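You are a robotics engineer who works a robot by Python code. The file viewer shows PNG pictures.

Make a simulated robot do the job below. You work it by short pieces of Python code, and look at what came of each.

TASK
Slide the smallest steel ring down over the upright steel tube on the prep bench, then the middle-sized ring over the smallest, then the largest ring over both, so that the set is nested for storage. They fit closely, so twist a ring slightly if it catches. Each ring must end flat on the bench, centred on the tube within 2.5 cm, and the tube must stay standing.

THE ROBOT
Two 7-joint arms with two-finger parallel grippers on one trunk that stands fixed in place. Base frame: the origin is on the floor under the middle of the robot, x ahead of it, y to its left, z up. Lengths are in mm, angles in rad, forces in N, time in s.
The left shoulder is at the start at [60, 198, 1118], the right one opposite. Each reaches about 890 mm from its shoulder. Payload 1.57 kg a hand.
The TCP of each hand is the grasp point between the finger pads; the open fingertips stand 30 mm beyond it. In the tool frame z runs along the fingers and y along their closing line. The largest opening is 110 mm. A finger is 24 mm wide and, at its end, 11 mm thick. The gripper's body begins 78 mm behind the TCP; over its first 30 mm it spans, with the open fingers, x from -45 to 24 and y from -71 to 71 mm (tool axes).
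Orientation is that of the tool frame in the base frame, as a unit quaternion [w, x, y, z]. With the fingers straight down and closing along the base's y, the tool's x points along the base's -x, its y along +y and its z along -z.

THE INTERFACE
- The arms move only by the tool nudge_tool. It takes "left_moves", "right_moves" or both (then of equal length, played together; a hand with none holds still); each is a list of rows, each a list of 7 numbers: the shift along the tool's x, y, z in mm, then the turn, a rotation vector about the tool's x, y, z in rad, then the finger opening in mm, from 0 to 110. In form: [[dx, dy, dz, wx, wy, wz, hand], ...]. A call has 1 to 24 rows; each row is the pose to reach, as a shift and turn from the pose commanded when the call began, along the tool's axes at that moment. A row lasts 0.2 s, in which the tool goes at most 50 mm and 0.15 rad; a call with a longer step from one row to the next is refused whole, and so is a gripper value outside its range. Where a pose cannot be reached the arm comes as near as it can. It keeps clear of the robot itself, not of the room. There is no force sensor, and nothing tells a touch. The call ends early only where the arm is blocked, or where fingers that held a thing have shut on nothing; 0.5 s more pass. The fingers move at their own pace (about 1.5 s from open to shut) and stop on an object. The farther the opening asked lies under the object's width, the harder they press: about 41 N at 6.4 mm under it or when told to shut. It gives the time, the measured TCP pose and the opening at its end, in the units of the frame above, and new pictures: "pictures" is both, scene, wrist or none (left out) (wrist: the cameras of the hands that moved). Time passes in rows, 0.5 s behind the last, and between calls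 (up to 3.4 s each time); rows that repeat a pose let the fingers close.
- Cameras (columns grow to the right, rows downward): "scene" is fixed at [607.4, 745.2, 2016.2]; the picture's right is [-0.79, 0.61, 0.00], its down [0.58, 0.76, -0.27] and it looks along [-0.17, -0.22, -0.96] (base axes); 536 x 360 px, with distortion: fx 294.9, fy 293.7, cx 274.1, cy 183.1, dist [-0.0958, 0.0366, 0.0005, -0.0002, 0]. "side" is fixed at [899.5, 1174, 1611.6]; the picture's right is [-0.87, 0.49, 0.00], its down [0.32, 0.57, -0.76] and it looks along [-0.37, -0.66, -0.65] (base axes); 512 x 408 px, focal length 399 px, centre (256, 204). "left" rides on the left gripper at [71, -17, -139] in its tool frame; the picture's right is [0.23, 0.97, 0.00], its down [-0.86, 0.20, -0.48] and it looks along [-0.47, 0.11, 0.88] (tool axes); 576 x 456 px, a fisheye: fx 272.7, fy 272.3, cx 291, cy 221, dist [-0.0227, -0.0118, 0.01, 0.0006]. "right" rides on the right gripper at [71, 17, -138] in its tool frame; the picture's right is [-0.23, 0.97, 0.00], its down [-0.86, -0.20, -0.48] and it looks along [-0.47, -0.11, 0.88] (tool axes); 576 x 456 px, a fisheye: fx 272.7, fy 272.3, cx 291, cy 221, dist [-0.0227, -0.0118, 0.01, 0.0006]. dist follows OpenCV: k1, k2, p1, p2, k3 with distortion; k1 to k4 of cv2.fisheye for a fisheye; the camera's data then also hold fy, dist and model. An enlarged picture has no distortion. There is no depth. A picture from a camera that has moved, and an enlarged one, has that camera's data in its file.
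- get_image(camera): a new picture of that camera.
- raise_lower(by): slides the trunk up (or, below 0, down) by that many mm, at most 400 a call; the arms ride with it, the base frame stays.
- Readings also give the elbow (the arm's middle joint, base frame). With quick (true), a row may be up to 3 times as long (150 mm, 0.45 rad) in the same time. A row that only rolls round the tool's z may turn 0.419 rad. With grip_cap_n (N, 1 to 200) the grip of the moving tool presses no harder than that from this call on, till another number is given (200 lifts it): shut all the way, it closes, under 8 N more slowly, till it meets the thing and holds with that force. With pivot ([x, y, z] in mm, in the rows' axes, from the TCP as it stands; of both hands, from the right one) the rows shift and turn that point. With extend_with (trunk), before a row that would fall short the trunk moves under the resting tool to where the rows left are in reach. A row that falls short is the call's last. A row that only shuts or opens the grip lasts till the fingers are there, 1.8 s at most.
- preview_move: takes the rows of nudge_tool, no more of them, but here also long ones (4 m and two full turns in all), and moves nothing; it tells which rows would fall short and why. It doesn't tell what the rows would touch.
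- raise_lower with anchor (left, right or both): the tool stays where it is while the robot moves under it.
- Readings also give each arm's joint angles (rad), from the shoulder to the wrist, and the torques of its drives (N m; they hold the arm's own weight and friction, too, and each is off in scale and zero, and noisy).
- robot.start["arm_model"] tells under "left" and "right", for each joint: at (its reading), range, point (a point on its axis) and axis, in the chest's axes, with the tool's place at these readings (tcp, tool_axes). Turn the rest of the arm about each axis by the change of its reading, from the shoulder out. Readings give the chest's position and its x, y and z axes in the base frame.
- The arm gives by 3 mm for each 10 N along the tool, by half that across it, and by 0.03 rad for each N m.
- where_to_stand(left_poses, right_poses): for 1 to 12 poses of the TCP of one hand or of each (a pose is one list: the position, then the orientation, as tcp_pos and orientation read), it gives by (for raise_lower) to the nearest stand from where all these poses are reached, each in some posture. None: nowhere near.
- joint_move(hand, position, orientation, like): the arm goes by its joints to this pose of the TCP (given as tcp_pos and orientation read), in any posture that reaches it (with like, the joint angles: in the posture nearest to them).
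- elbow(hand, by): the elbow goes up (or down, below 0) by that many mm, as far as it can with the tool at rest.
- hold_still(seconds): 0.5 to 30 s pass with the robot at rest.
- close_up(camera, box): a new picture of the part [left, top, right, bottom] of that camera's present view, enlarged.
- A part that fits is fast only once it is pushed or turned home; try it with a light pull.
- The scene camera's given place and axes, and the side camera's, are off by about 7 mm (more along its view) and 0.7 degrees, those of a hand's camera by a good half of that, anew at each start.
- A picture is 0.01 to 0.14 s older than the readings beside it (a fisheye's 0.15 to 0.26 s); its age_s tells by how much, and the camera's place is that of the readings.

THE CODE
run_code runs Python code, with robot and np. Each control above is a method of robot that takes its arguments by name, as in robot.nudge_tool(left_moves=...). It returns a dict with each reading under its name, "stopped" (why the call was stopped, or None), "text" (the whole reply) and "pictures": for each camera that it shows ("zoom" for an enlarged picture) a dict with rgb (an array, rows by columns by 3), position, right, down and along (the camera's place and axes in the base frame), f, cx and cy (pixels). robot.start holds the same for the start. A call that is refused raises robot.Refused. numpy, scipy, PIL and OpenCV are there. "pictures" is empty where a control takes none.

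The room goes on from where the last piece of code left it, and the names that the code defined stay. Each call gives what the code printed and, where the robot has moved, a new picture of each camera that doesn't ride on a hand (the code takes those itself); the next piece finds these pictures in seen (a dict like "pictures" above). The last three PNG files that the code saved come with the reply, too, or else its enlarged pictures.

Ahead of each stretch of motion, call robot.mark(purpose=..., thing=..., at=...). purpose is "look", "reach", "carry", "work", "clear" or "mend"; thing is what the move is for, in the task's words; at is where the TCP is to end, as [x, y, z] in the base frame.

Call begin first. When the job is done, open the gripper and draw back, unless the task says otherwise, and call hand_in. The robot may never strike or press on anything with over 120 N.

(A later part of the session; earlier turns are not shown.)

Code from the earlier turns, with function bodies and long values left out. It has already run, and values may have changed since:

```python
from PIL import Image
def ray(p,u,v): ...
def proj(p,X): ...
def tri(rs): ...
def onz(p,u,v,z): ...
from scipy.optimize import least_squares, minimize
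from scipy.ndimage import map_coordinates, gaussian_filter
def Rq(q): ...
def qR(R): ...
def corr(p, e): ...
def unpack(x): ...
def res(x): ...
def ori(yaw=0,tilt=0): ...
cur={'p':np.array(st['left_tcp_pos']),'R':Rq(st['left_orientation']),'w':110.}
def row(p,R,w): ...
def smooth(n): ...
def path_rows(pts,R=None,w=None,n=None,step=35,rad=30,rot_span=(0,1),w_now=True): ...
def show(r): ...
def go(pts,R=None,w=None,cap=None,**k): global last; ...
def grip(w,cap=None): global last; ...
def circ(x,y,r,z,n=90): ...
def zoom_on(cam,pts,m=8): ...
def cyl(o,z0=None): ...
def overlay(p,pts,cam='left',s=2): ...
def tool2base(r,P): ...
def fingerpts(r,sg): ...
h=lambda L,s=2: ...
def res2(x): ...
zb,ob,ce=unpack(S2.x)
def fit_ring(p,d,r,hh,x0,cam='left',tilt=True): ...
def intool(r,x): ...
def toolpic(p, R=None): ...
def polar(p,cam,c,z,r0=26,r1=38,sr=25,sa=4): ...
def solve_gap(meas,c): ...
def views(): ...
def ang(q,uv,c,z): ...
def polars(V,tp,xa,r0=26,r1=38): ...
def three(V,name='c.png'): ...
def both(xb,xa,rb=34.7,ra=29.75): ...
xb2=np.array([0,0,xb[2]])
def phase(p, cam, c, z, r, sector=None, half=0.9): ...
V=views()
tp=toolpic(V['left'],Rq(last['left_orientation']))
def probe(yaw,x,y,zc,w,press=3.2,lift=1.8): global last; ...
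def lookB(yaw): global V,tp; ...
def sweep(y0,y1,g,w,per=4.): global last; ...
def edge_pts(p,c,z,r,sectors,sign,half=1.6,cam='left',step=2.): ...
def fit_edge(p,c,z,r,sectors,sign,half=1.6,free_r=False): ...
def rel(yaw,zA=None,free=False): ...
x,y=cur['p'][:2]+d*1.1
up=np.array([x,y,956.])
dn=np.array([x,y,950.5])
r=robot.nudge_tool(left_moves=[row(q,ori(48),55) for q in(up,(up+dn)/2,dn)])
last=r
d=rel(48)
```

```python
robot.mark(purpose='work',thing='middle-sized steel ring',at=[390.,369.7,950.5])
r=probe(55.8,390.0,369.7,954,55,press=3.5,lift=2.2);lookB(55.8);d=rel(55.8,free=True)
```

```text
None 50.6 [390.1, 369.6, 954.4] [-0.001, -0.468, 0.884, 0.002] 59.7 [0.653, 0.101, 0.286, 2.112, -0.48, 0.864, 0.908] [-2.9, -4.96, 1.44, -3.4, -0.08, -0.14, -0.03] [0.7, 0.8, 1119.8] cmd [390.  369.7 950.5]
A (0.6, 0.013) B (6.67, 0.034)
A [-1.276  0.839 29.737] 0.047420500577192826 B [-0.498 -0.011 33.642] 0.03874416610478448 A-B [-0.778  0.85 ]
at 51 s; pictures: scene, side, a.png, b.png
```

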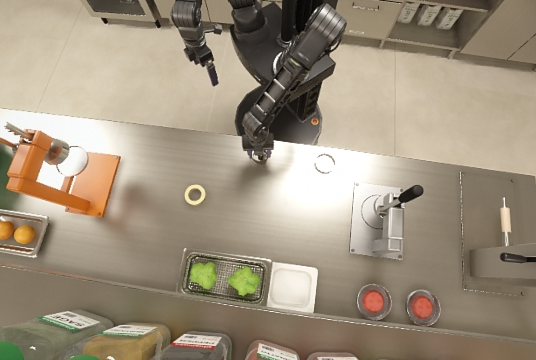

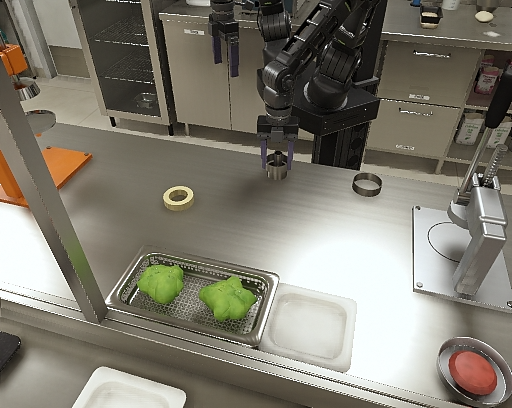

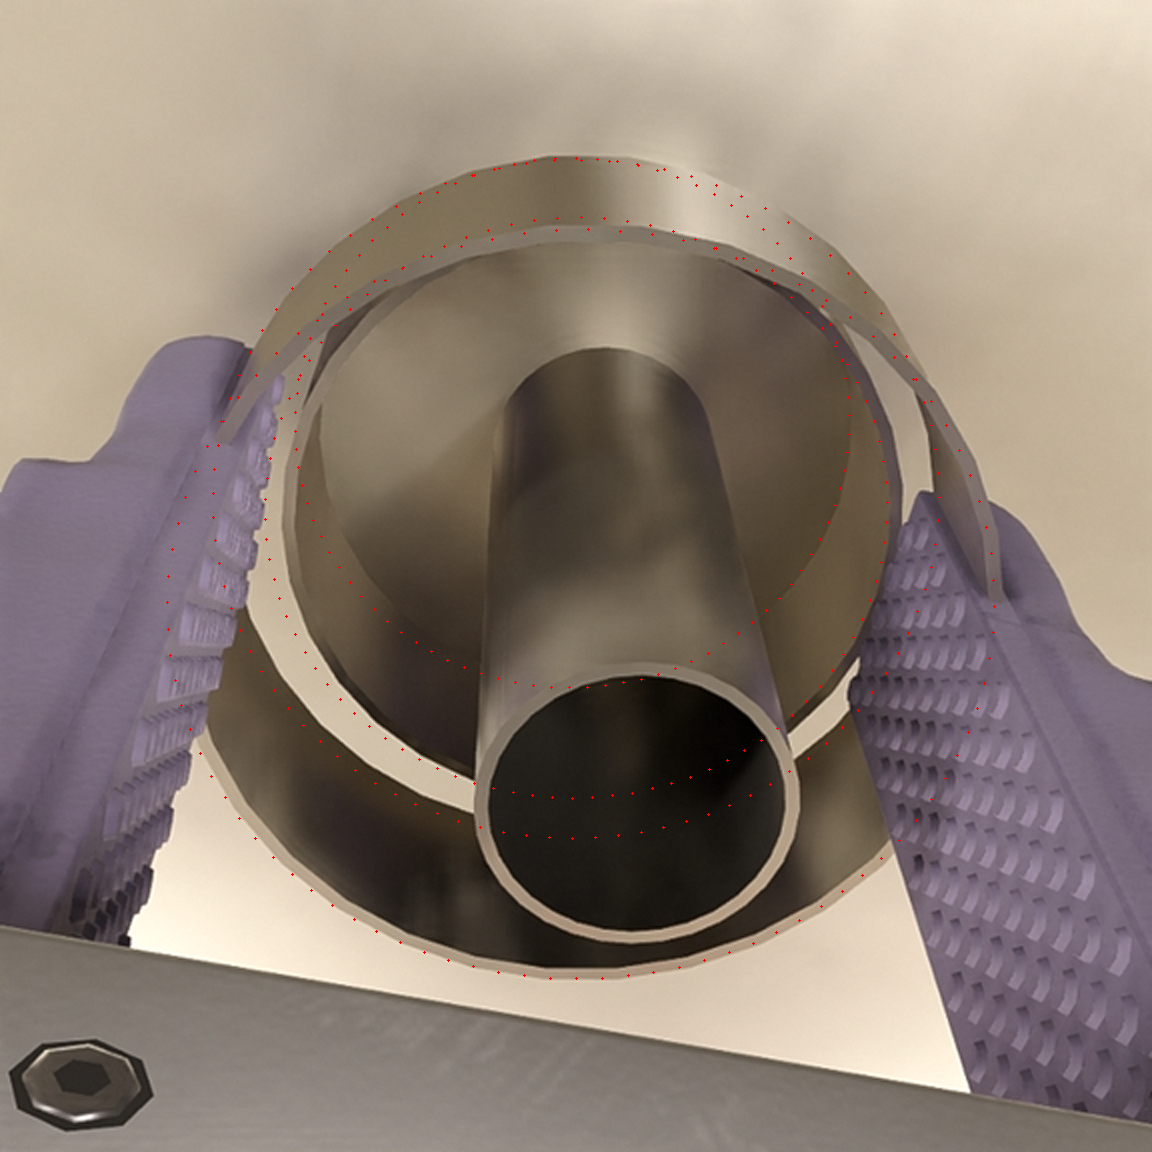

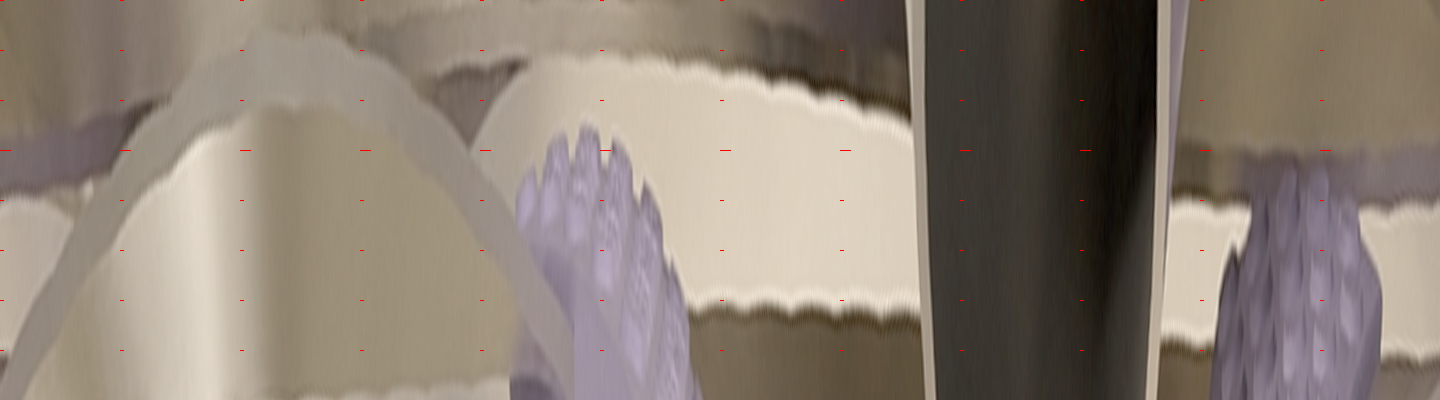

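```python
def look(yaw,zA=None,c0=(0,0),rA=29.9,rBi=33.65):
    global V,tp,aC,bC
    V=views();tp=toolpic(V['left'],Rq(last['left_orientation']))
    zA=xb2[2] if zA is None else zA
    aC,ea=fit_edge(tp,c0,zA,rA,[(yaw-62,yaw-20),(yaw+58,yaw+126)],1,2.2,False)
    bC,eb=fit_edge(tp,[0,0],xb2[2],rBi,[(yaw-56,yaw-18),(yaw+52,yaw+66),(yaw+113,yaw+124)],-1,1.2,False)
    print('A',aC,ea,'B',bC,eb,'A-B',(aC-bC)[:2])
    print('phase A',phase(tp,'left',aC,zA,rA,[(yaw-62,yaw-20),(yaw+58,yaw+126)]),'B',phase(tp,'left',bC,xb2[2]+24.8,rBi,[(yaw-54,yaw+61)]))
    Image.fromarray(overlay(tp,both([bC[0],bC[1],xb2[2]],[aC[0],aC[1],zA-25],rBi+1.2,rA))).save('a.png')
    return (aC-bC)[:2]
def redo(x,y,zc,w,press=3.5,lift=2):
    global last
    up=np.array([x,y,zc+lift]);dn=np.array([x,y,zc-press])
    r=robot.nudge_tool(left_moves=[row(q,cur['R'],w) for q in(up,(up+dn)/2,dn)]);cur.update(p=dn);last=r;show(r);return r
d=look(55.8)
x,y=cur['p'][:2]+d
robot.mark(purpose='work',thing='middle-sized steel ring',at=[float(x),float(y),949.5])
r=redo(x,y,954,55,press=4.5);d=look(55.8)
```

```text
A [-1.295  0.564 29.9  ] 0.11266558620135214 B [-0.498 -0.022 33.65 ] 0.03714739865826999 A-B [-0.798  0.586]
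phase A (10.22, 0.03) B (6.09, 0.033)
None 51.6 [389.1, 370.5, 953.9] [0.001, -0.468, 0.884, 0.0] 59.7 [0.656, 0.096, 0.281, 2.119, -0.476, 0.852, 0.899] [-2.97, -3.94, 1.86, -3.0, 0.04, -0.6, -0.02] [0.2, 0.8, 1119.8] cmd [389.202 370.286 949.5  ]
A [ 0.196  0.961 29.9  ] 0.03472933164947989 B [-0.273 -0.045 33.65 ] 0.036791414017415036 A-B [0.469 1.005]
phase A (10.42, 0.027) B (6.33, 0.033)
at 52 s; pictures: scene, side, a.png
```

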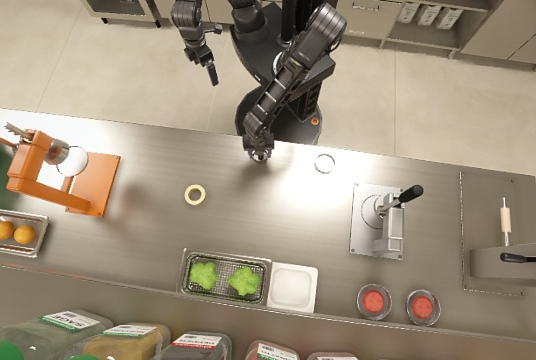

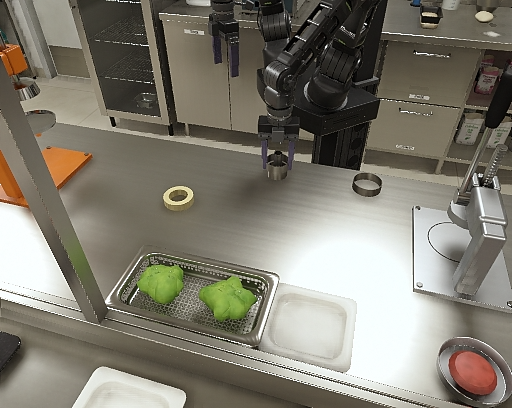

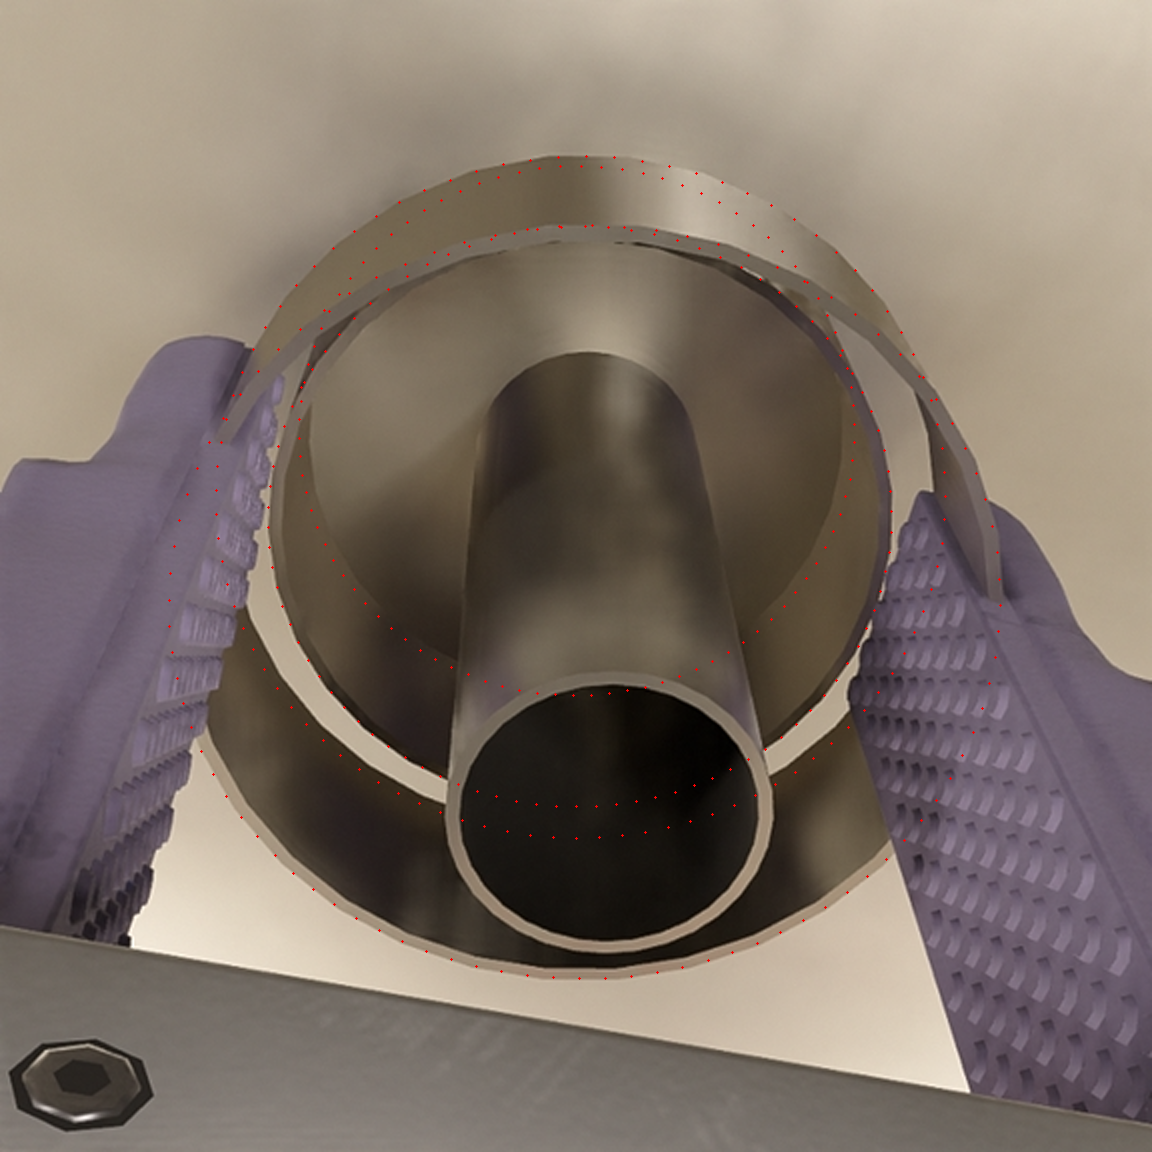

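```python
g=cur['p'].copy();g[2]=945
robot.mark(purpose='mend',thing='middle-sized steel ring',at=[float(a) for a in g])
R=cur['R']
rows=[row(cur['p'],R,62),row(cur['p'],R,62),row(g+[0,0,2],R,62),row(g,R,62),row(g,R,55),row(g,R,55)]
r=robot.nudge_tool(left_moves=rows);cur.update(p=g);last=r;show(r)
V=views();tp=toolpic(V['left'],Rq(last['left_orientation']))
Image.fromarray(overlay(tp,both([0,0,xb2[2]+9],[0.2,1,xb2[2]+9-25],34.85,29.9))).save('a.png');three(V)
```

```text
None 53.3 [389.7, 369.8, 945.2] [-0.003, -0.468, 0.884, -0.001] 60.1 [0.658, 0.115, 0.276, 2.121, -0.487, 0.836, 0.906] [-4.08, -6.8, 2.57, -4.95, -0.01, -0.14, -0.04] [0.1, 1.3, 1119.9] cmd [389.202 370.286 945.   ]
at 53 s; pictures: scene, side, a.png, c.png
```

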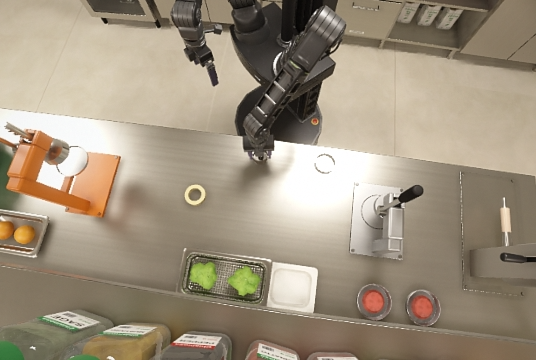

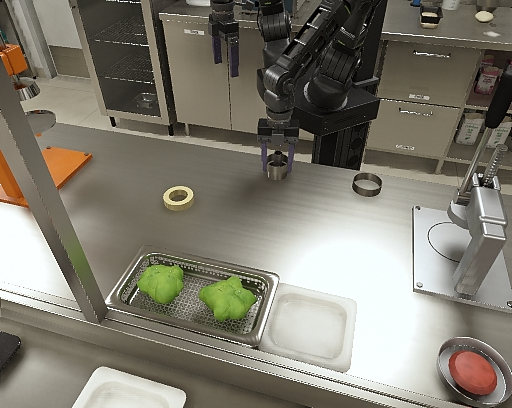

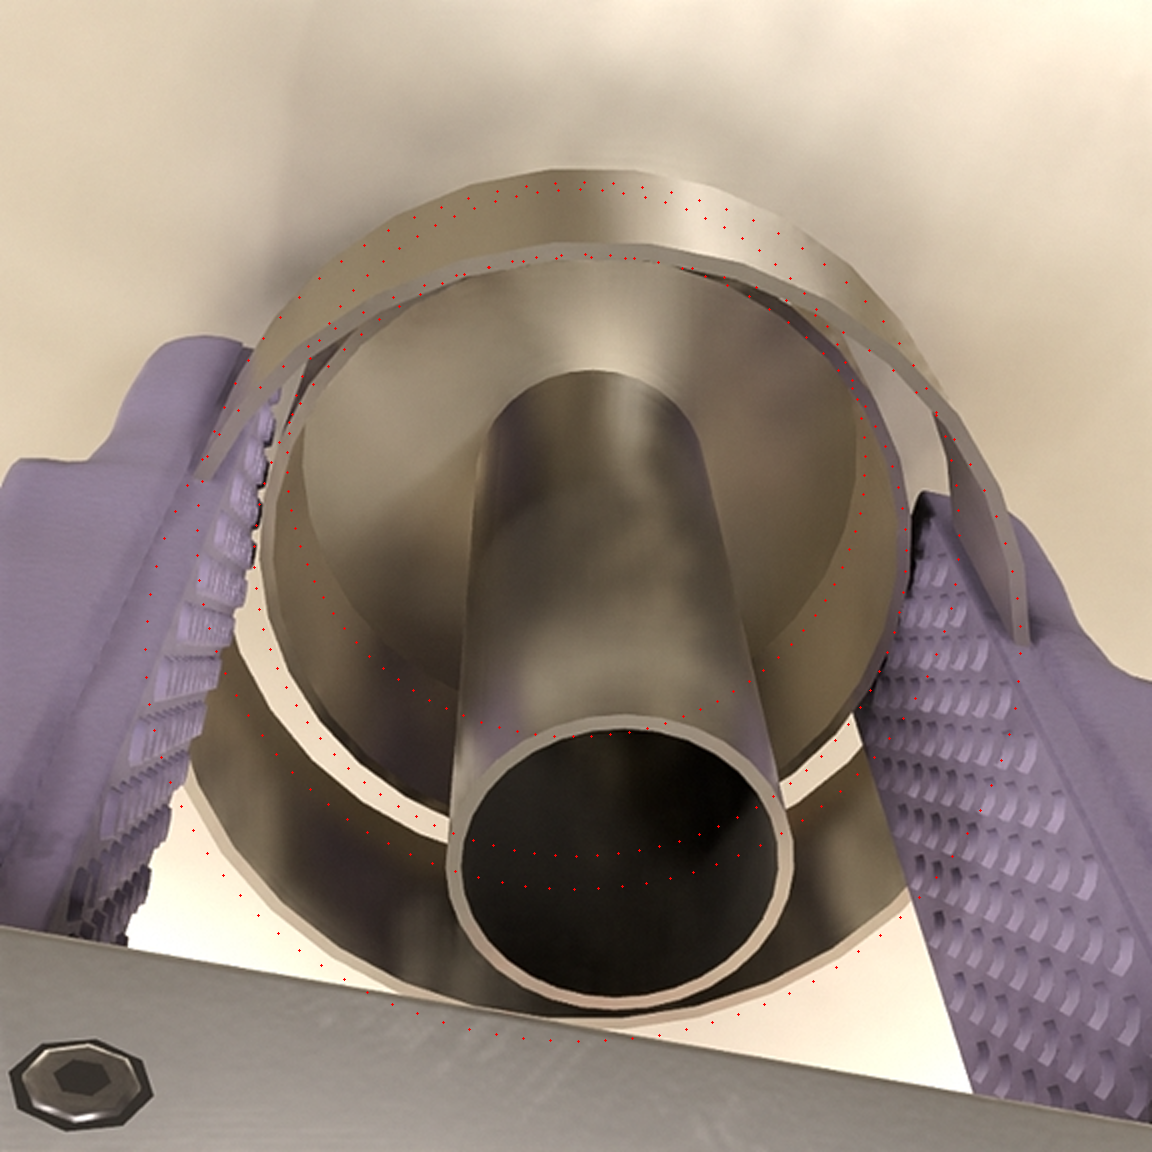

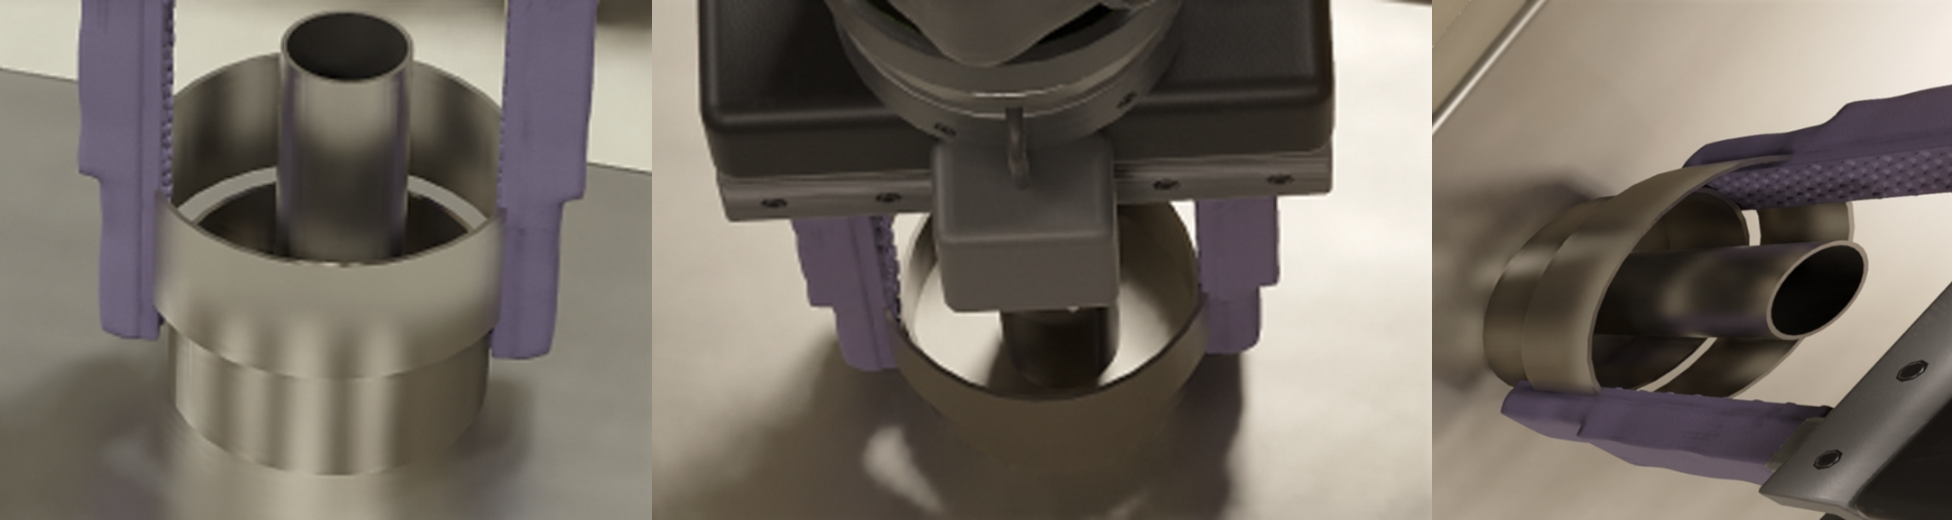

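```python
def fit_z(p,c,z,r,sectors,sign,half=2.2):
    for i in range(3):
        x,e=fit_edge(p,c,z,r,sectors,sign,half if i==0 else 1.0,True)
        cz=corr(p,ce['left'])['position'];s=r/x[2]
        X=cz+(np.r_[x[:2],z]-cz)*s;c=X[:2];z=X[2]
    return X,e
yaw=55.8
sA=lambda yaw:[(yaw-60,yaw-22),(yaw+56,yaw+68),(yaw+108,yaw+128),(yaw-113,yaw-104)]
sB=lambda yaw:[(yaw-56,yaw-20),(yaw+52,yaw+66),(yaw+113,yaw+124)]
print('Bi',fit_z(tp,[-.5,-.3],-23.5,33.65,sB(yaw),-1))
XB,e=fit_z(tp,[-.5,-.3],1.3,34.85,[(yaw-58,yaw-20),(yaw+35,yaw+62)],1,1.0);print('Btop',XB,e)
XA,e=fit_z(tp,[0,.5],-23.5,29.9,sA(yaw),1);print('A',XA,e,phase(tp,'left',XA,XA[2],29.9,sA(yaw)))
ty_=cur['R'].apply([0,1,0]);g0=cur['p'].copy()
g=g0+[0,0,2.5]+6*ty_
robot.mark(purpose='mend',thing='smallest steel ring',at=[float(a) for a in g])
r=robot.nudge_tool(left_moves=[row(q,R,55) for q in (g0+[0,0,2.5],g0+[0,0,2.5]+2.5*ty_,g0+[0,0,2.5]+5*ty_,g)]);cur.update(p=g);last=r;show(r)
V=views();tp=toolpic(V['left'],Rq(last['left_orientation']))
Image.fromarray(overlay(tp,both([0,0,XA[2]],[XA[0],XA[1],XA[2]-27.5],34.85,29.9))).save('a.png');three(V)
Image.fromarray(polar(tp,'left',XA,XA[2]-2.5,25,37,sr=50)).save('b.png')
```

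```text
Bi (array([ -0.841,  -0.771, -23.053]), np.float64(0.0361886865879697))
Btop [-0.824 -0.536  1.707] 0.03255298162969211
A [ -0.609  -0.022 -22.795] 0.05741284122449386 (0.28, 0.032)
None 54.4 [385.9, 373.5, 947.5] [-0.003, -0.468, 0.884, -0.001] 60.1 [0.665, 0.099, 0.271, 2.129, -0.476, 0.84, 0.887] [-3.94, -7.98, 2.57, -5.1, 0.05, 0.06, -0.09] [0.4, 1.5, 1119.9] cmd [384.24  373.659 947.5  ]
at 54 s; pictures: scene, side, a.png, c.png, b.png
```

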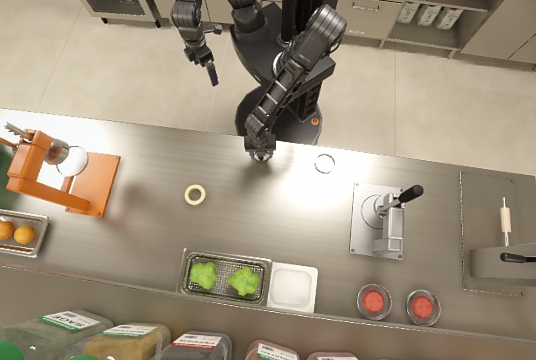

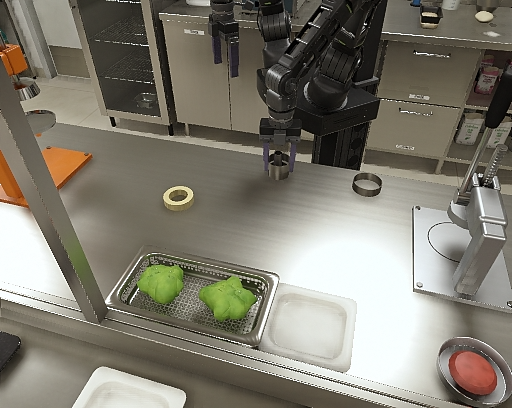

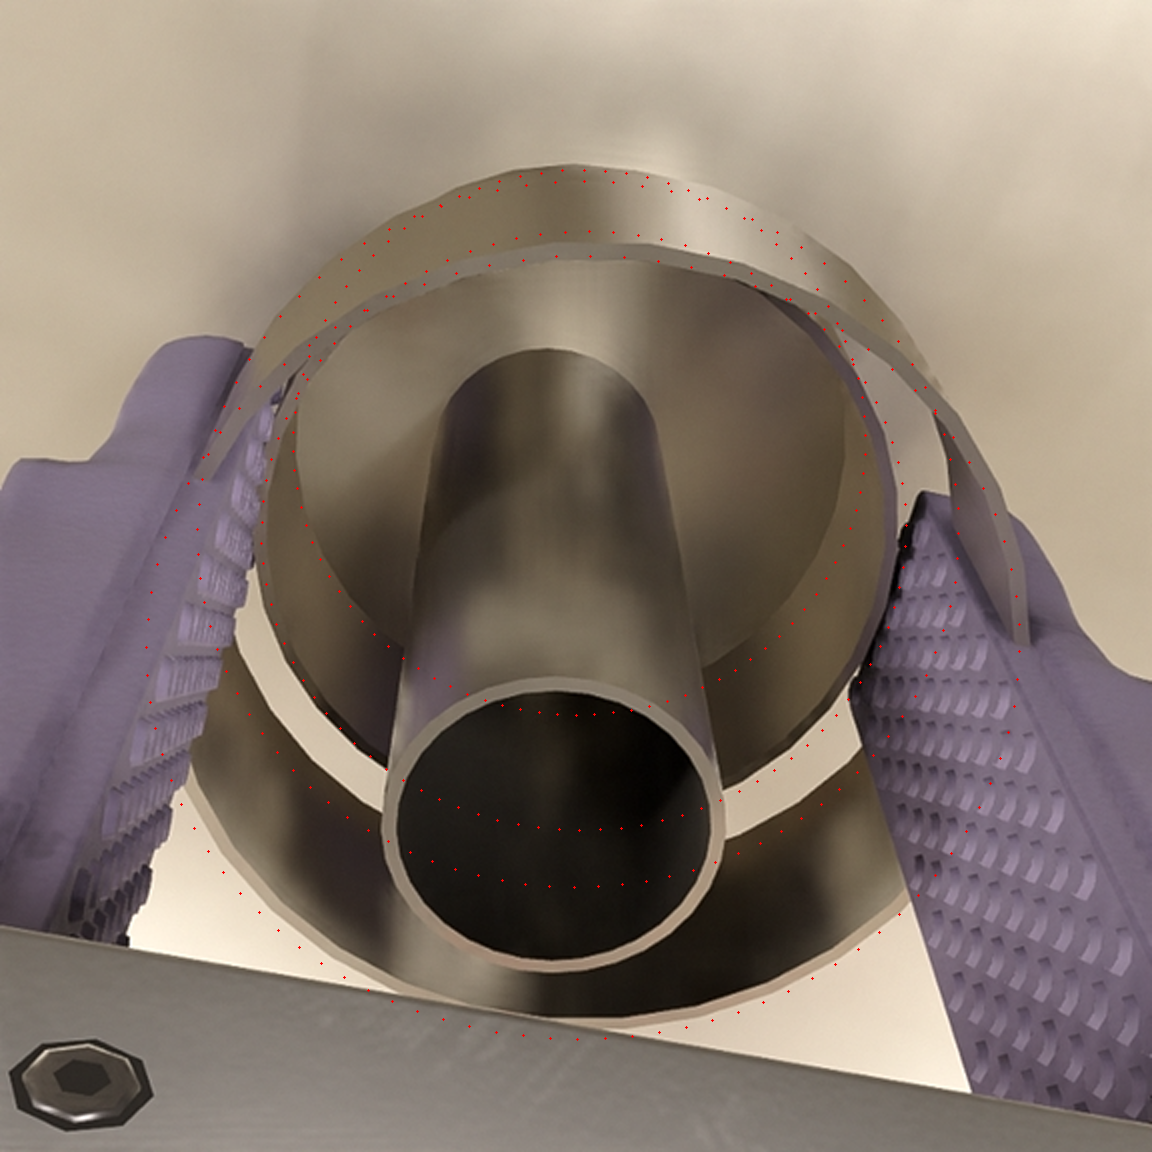

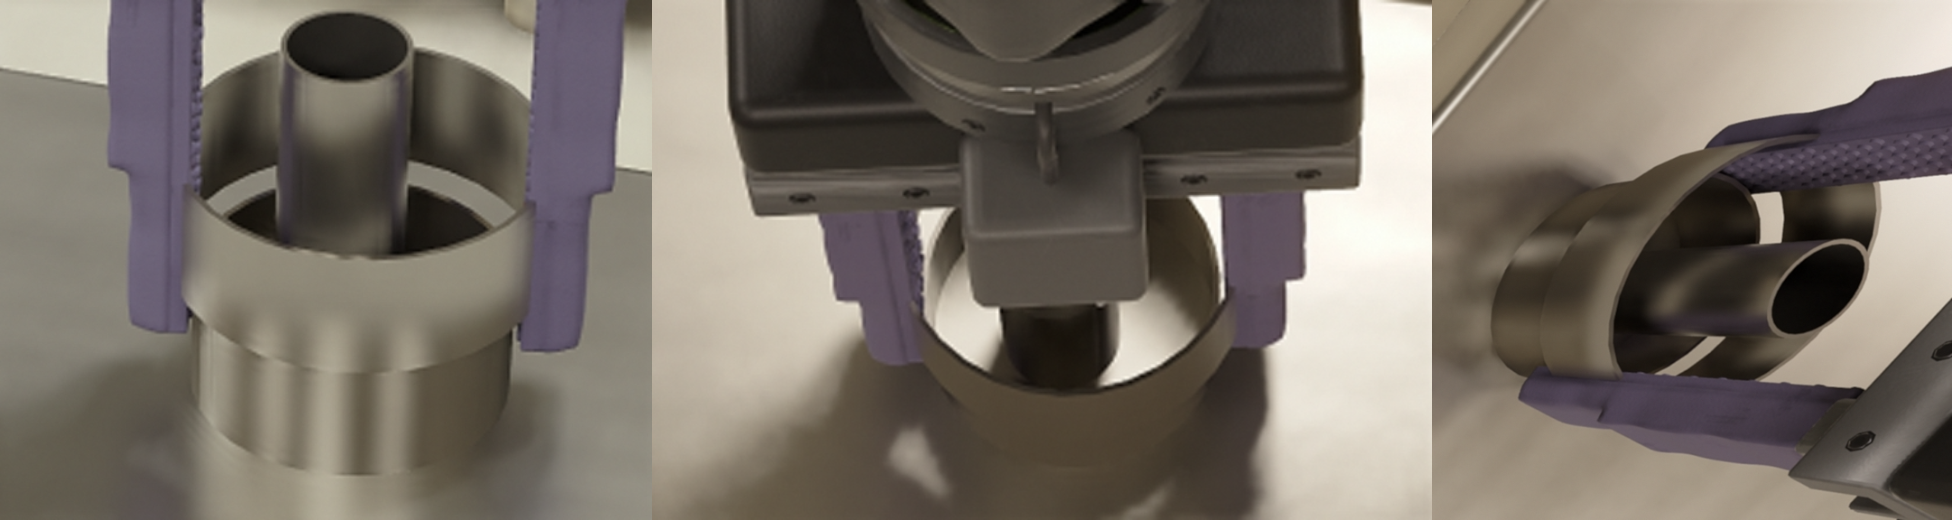

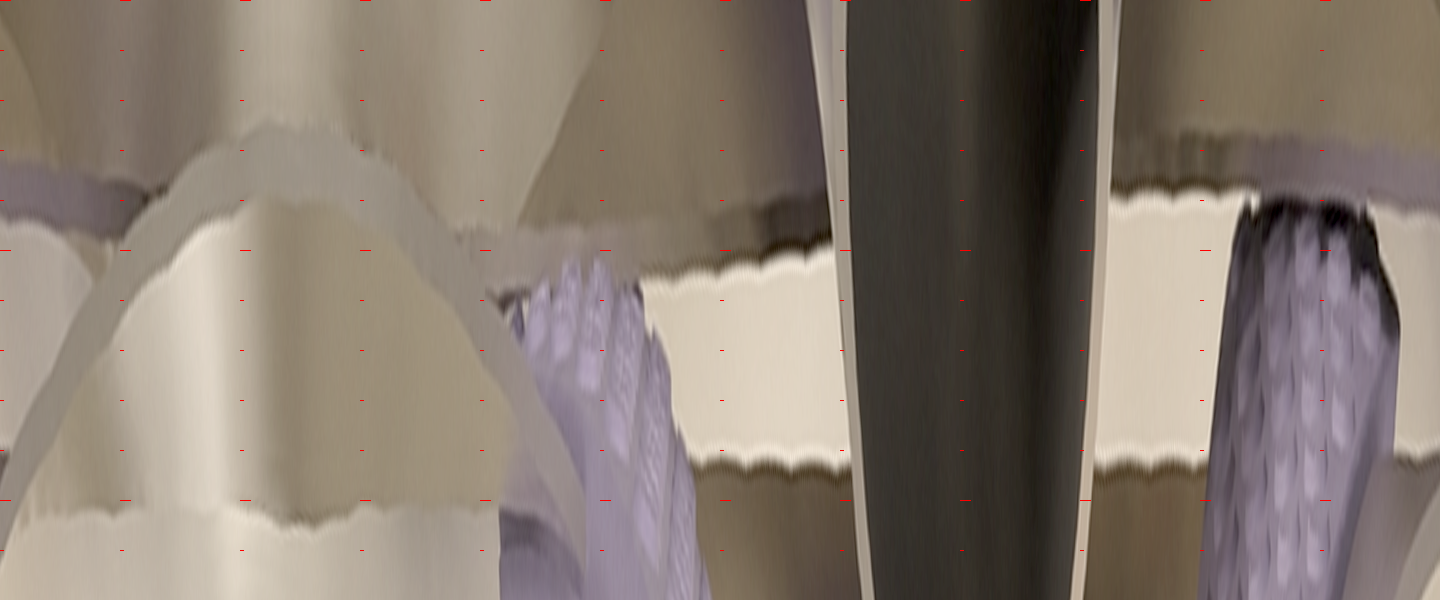

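```python
sA2=[(yaw-70,yaw-32),(yaw+46,yaw+72),(yaw+108,yaw+134)]
XA2,e=fit_z(tp,[0,-.5],-25.3,29.9,sA2,1);print('A',XA2,e,phase(tp,'left',XA2,XA2[2],29.9,sA2))
sB2=[(yaw-62,yaw-28),(yaw+42,yaw+64),(yaw+113,yaw+124)]
XB2,e=fit_z(tp,[-.5,-.3],-23.,33.65,sB2,-1);print('B',XB2,e,phase(tp,'left',XB2,XB2[2],33.65,sB2))
Rl=Rq(last['left_orientation']).inv()
print(Rl.apply(XA),Rl.apply(XA2),Rl.apply(XB2),Rl.apply(XA2-XB2))
```

```text
A [ -0.071  -0.846 -25.382] 0.03909589282243964 (0.83, 0.028)
B [ -0.85  -0.83 -23.  ] 0.03966519432992044 (6.02, 0.039)
[ 0.219  0.467 22.797] [ 0.581 -0.444 25.386] [ 1.021  0.213 23.007] [-0.44  -0.656  2.379]
at 54 s; pictures: none, as the robot has not moved
```

```python
def look2(yaw,zA,zB=-23.,c0=(0,0),rA=29.9,rBi=33.65,half=2.2):
    global V,tp,XA2,XB2
    V=views();tp=toolpic(V['left'],Rq(last['left_orientation']))
    sA2=[(yaw-66,yaw-32),(yaw+54,yaw+70),(yaw+110,yaw+132)]
    XA2,e=fit_z(tp,c0,zA,rA,sA2,1,half);print('inner',XA2,e,phase(tp,'left',XA2,XA2[2],rA,sA2))
    sB2=[(yaw-62,yaw-28),(yaw+48,yaw+64),(yaw+113,yaw+124)]
    XB2,e=fit_z(tp,[-.5,-.3],zB,rBi,sB2,-1,1.6);print('held',XB2,e,phase(tp,'left',XB2,XB2[2],rBi,sB2))
    print('inner-held',XA2-XB2)
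    Image.fromarray(overlay(tp,both(XB2,XA2-[0,0,25],rBi+1.2,rA))).save('a.png')
    return XA2-XB2
g=cur['p']+[0.9,-0.3,0]
robot.mark(purpose='work',thing='middle-sized steel ring',at=[float(a) for a in g])
go([g],R=ori(37),n=3);d=look2(37,-25.4)
```

```text
None 55.3 [386.9, 374.7, 948.4] [-0.001, -0.316, 0.949, -0.001] 60.1 [0.674, 0.101, 0.283, 2.128, -0.482, 0.838, 0.559] [-3.97, -7.47, 2.91, -5.22, -0.06, 0.06, -0.04] [0.4, 1.5, 1119.9] cmd [385.14  373.359 947.5  ]
inner [ -0.355  -0.657 -24.813] 0.0392327110235442 (9.61, 0.033)
held [ -0.955  -0.522 -22.917] 0.03828628856926386 (9.6, 0.039)
inner-held [ 0.6   -0.136 -1.896]
at 55 s; pictures: scene, side, a.png
```

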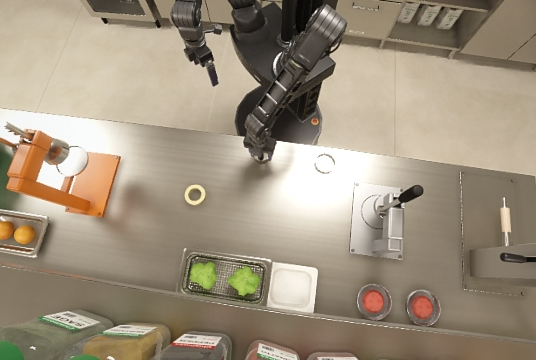

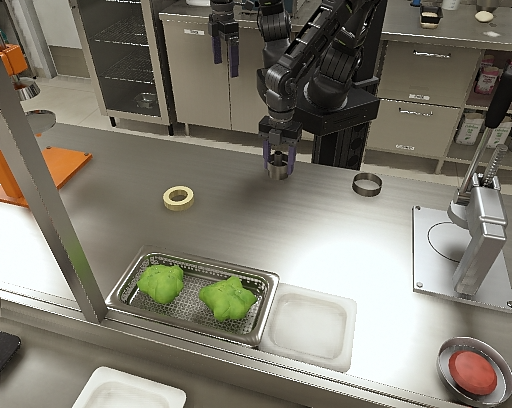

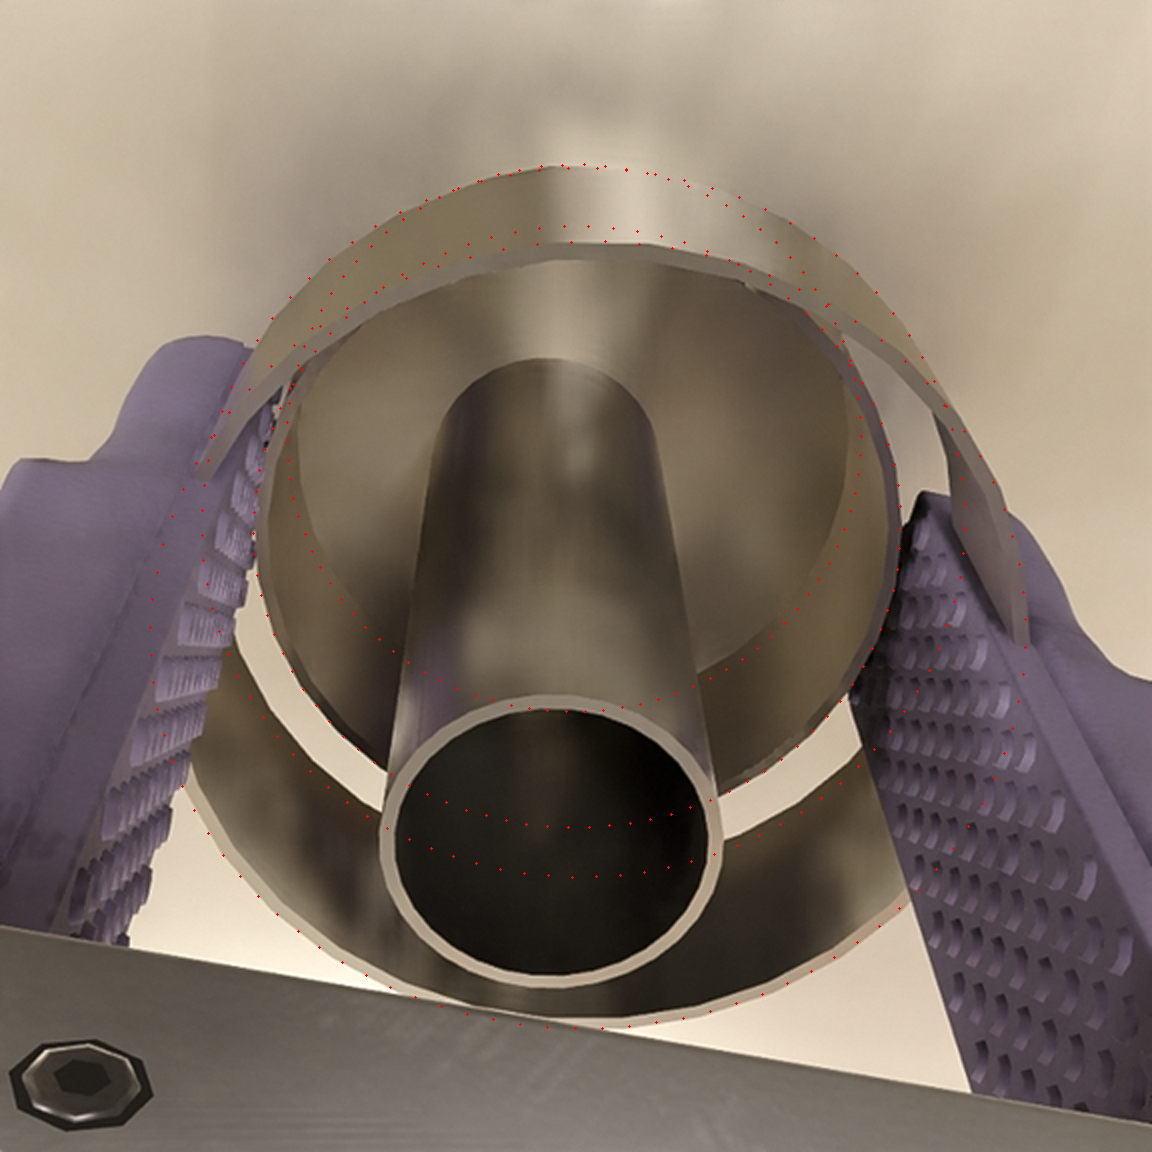

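```python
g=cur['p']+[0.5,-0.1,0];g[2]=941.3
robot.mark(purpose='work',thing='middle-sized steel ring',at=[float(a) for a in g])
go([g],n=2);d=look2(37,-22.)
```

```text
None 55.9 [387.1, 371.5, 942.6] [-0.001, -0.318, 0.948, 0.0] 60.1 [0.672, 0.115, 0.279, 2.131, -0.492, 0.824, 0.572] [-4.3, -8.1, 2.7, -4.47, -0.07, -0.1, -0.02] [0.5, 1.6, 1119.9] cmd [385.64  373.259 941.3  ]
inner [ -0.723  -0.308 -21.001] 0.04196822989938909 (0.25, 0.021)
held [ -0.955  -0.432 -22.961] 0.039111332337956384 (9.78, 0.038)
inner-held [0.232 0.124 1.96 ]
at 56 s; pictures: scene, side, a.png
```

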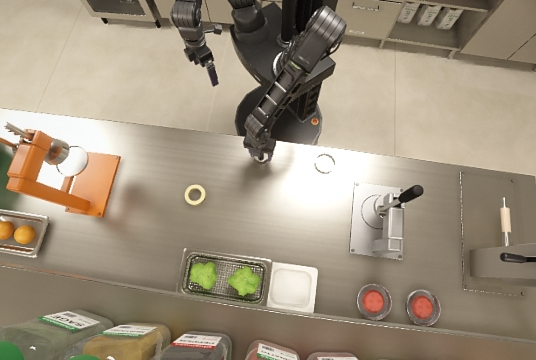

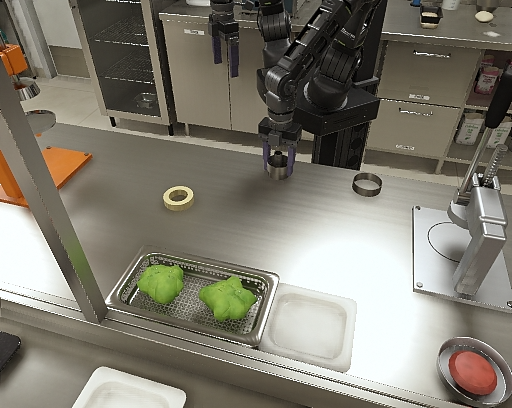

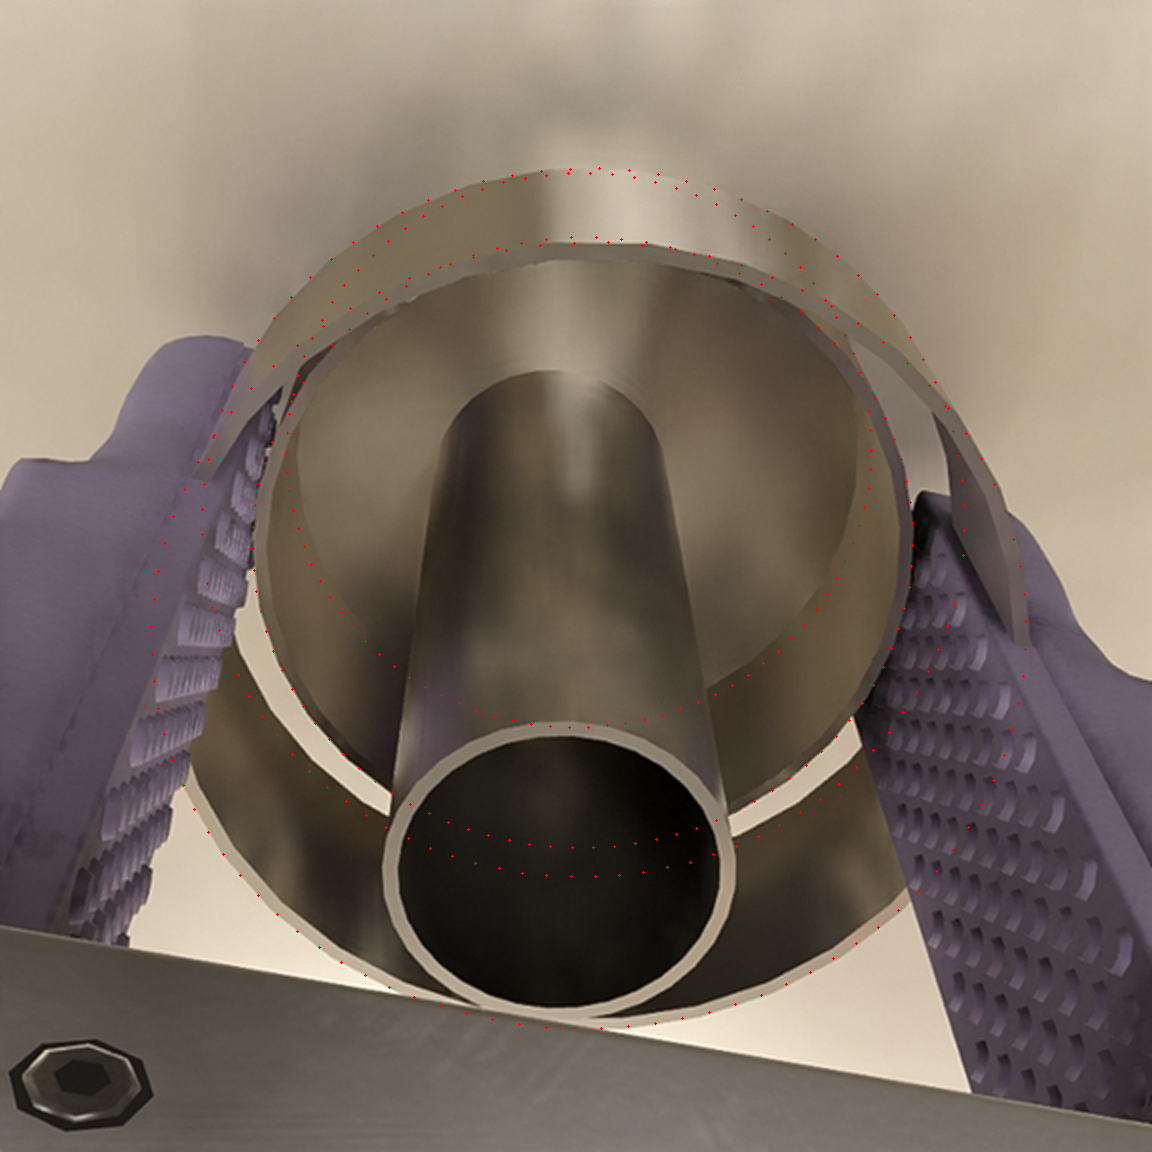

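```python
g=cur['p'].copy();g[2]=929.7
robot.mark(purpose='carry',thing='middle-sized steel ring',at=[float(a) for a in g])
go([g],R=ori(35.3),n=4)
V=views();tp=toolpic(V['left'],Rq(last['left_orientation']))
Image.fromarray(overlay(tp,both(XB2,XB2-[0,0,9.5],34.85,29.9))).save('a.png');three(V)
```

```text
None 57.0 [386.9, 372.9, 930.7] [0.003, -0.303, 0.953, 0.0] 60.1 [0.675, 0.134, 0.271, 2.145, -0.515, 0.784, 0.56] [-4.36, -7.29, 2.41, -4.38, -0.07, -0.06, -0.05] [0.3, 1.4, 1119.9] cmd [385.64  373.259 929.7  ]
at 57 s; pictures: scene, side, a.png, c.png
```

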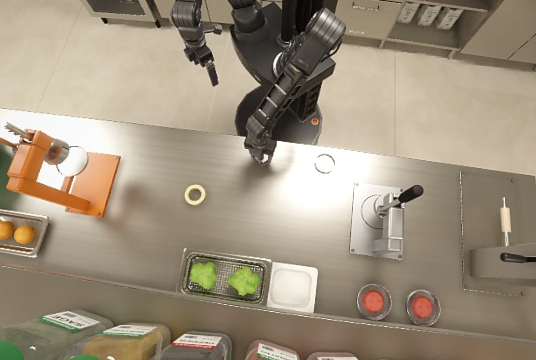

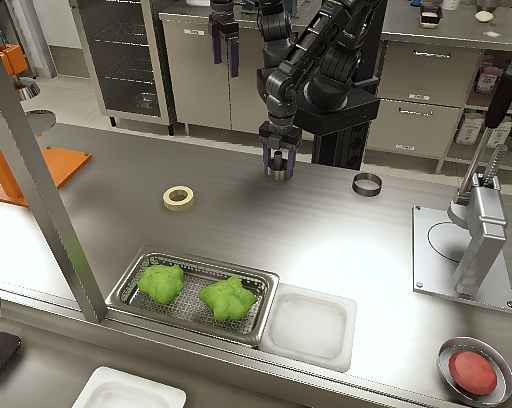

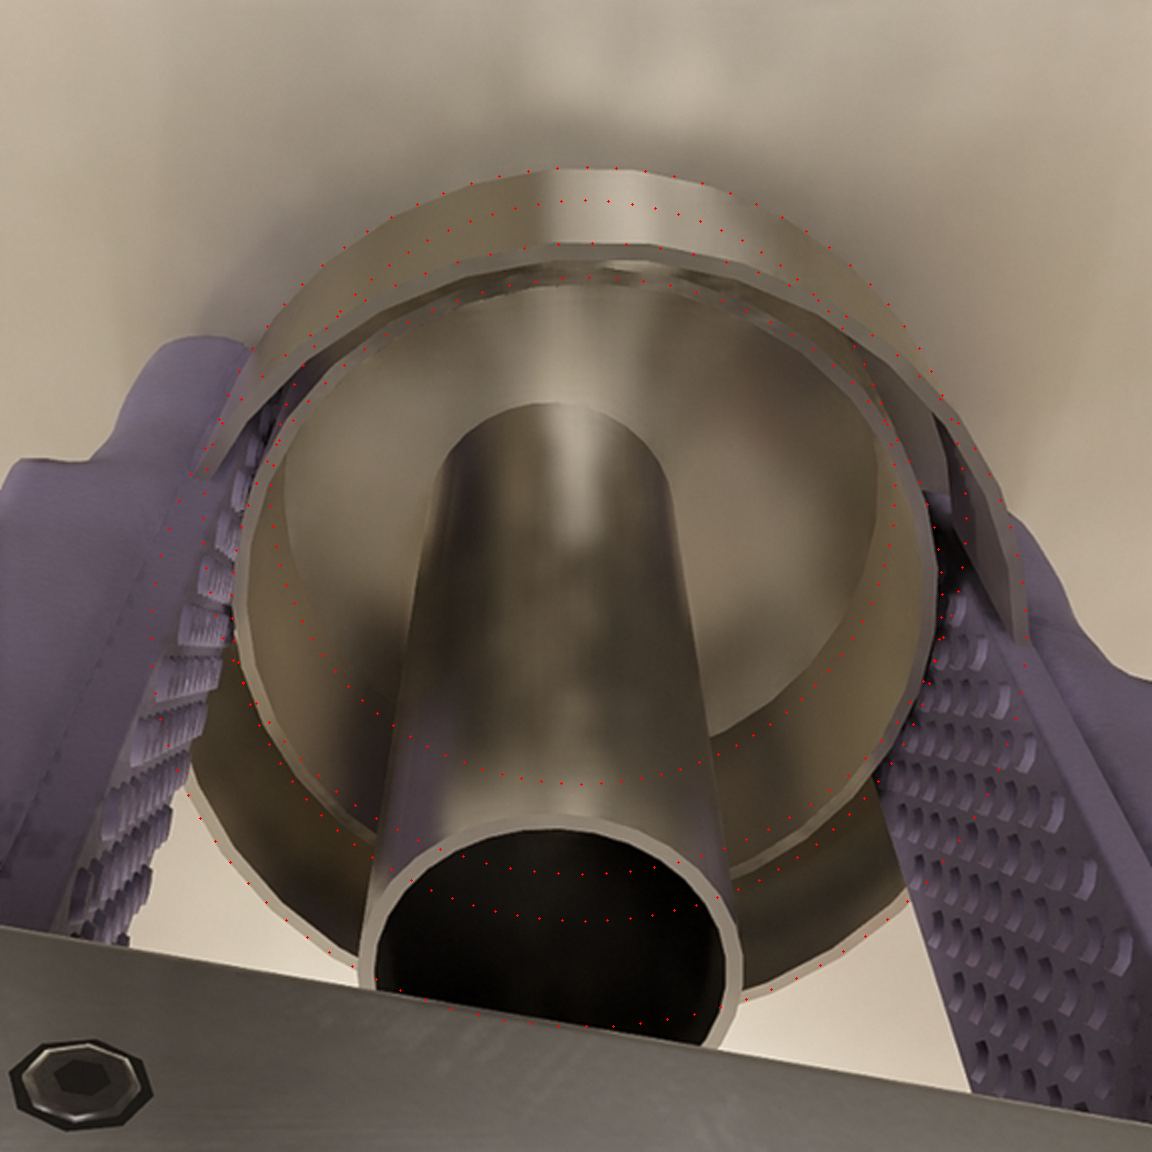

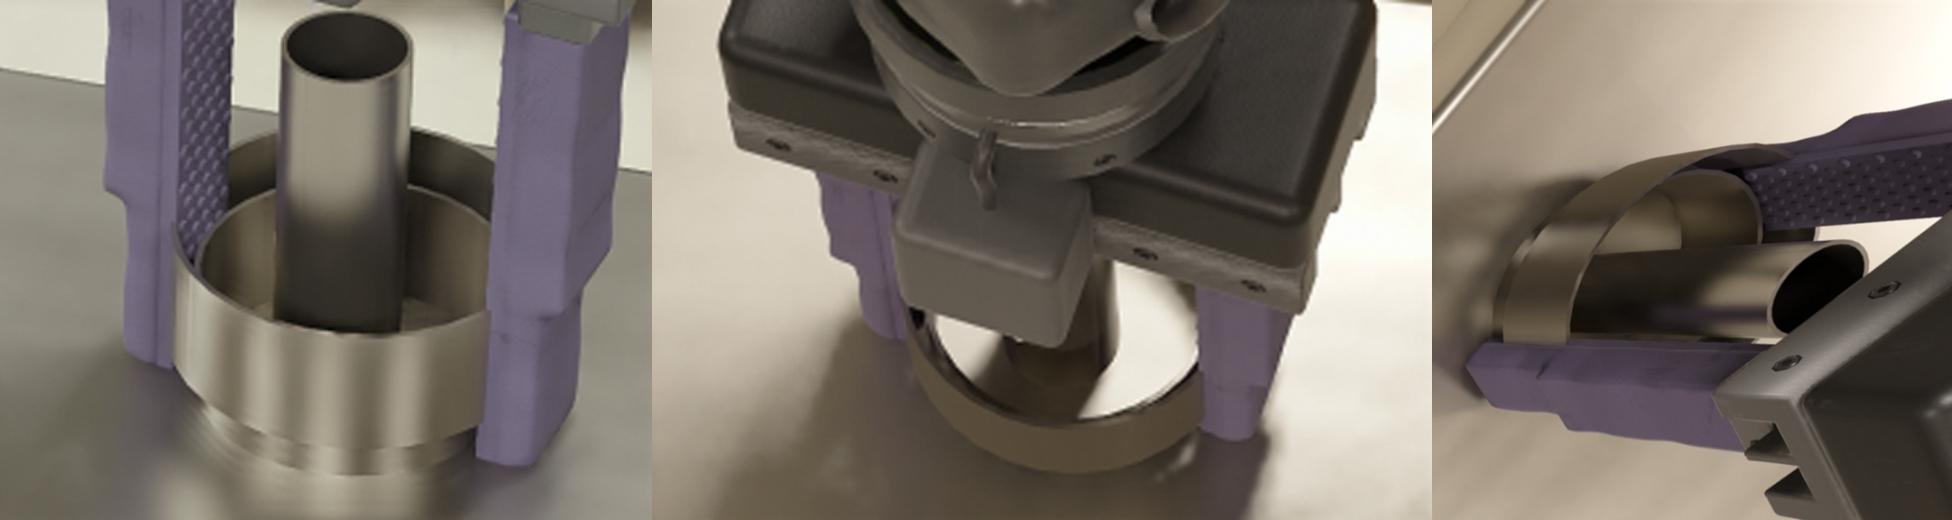

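```python
robot.mark(purpose='clear',thing='middle-sized steel ring',at=[float(a) for a in cur['p']])
r=robot.nudge_tool(left_moves=[[0,0,0,0,0,0,w] for w in (62,75,100)]);cur['w']=100;last=r;show(r);rBrel=r;gBrel=cur['p'].copy()
V=views();tp=toolpic(V['left'],Rq(last['left_orientation']));yaw=35.3
s=[(yaw-170,yaw-25),(yaw+45,yaw+170)]
XBf,e=fit_z(tp,[-1,-.4],-7.5,34.85,[(yaw-120,yaw-25),(yaw+45,yaw+120)],1,1.5);print(XBf,e,phase(tp,'left',XBf,XBf[2],34.85,s))
Image.fromarray(overlay(tp,both(XBf-[0,0,24.8],XBf-[0,0,25],34.85,29.9))).save('a.png');three(V)
```

```text
None 58.1 [385.8, 374.4, 930.3] [0.0, -0.305, 0.952, 0.0] 100.1 [0.675, 0.14, 0.271, 2.138, -0.513, 0.791, 0.56] [-3.89, -7.32, 2.74, -4.01, -0.11, -0.08, 0.0] [0.2, 1.4, 1119.9] cmd [385.64  373.259 929.7  ]
[ -0.42   -0.093 -10.207] 0.05738161307054668 (9.8, 0.026)
at 58 s; pictures: scene, side, a.png, c.png
```

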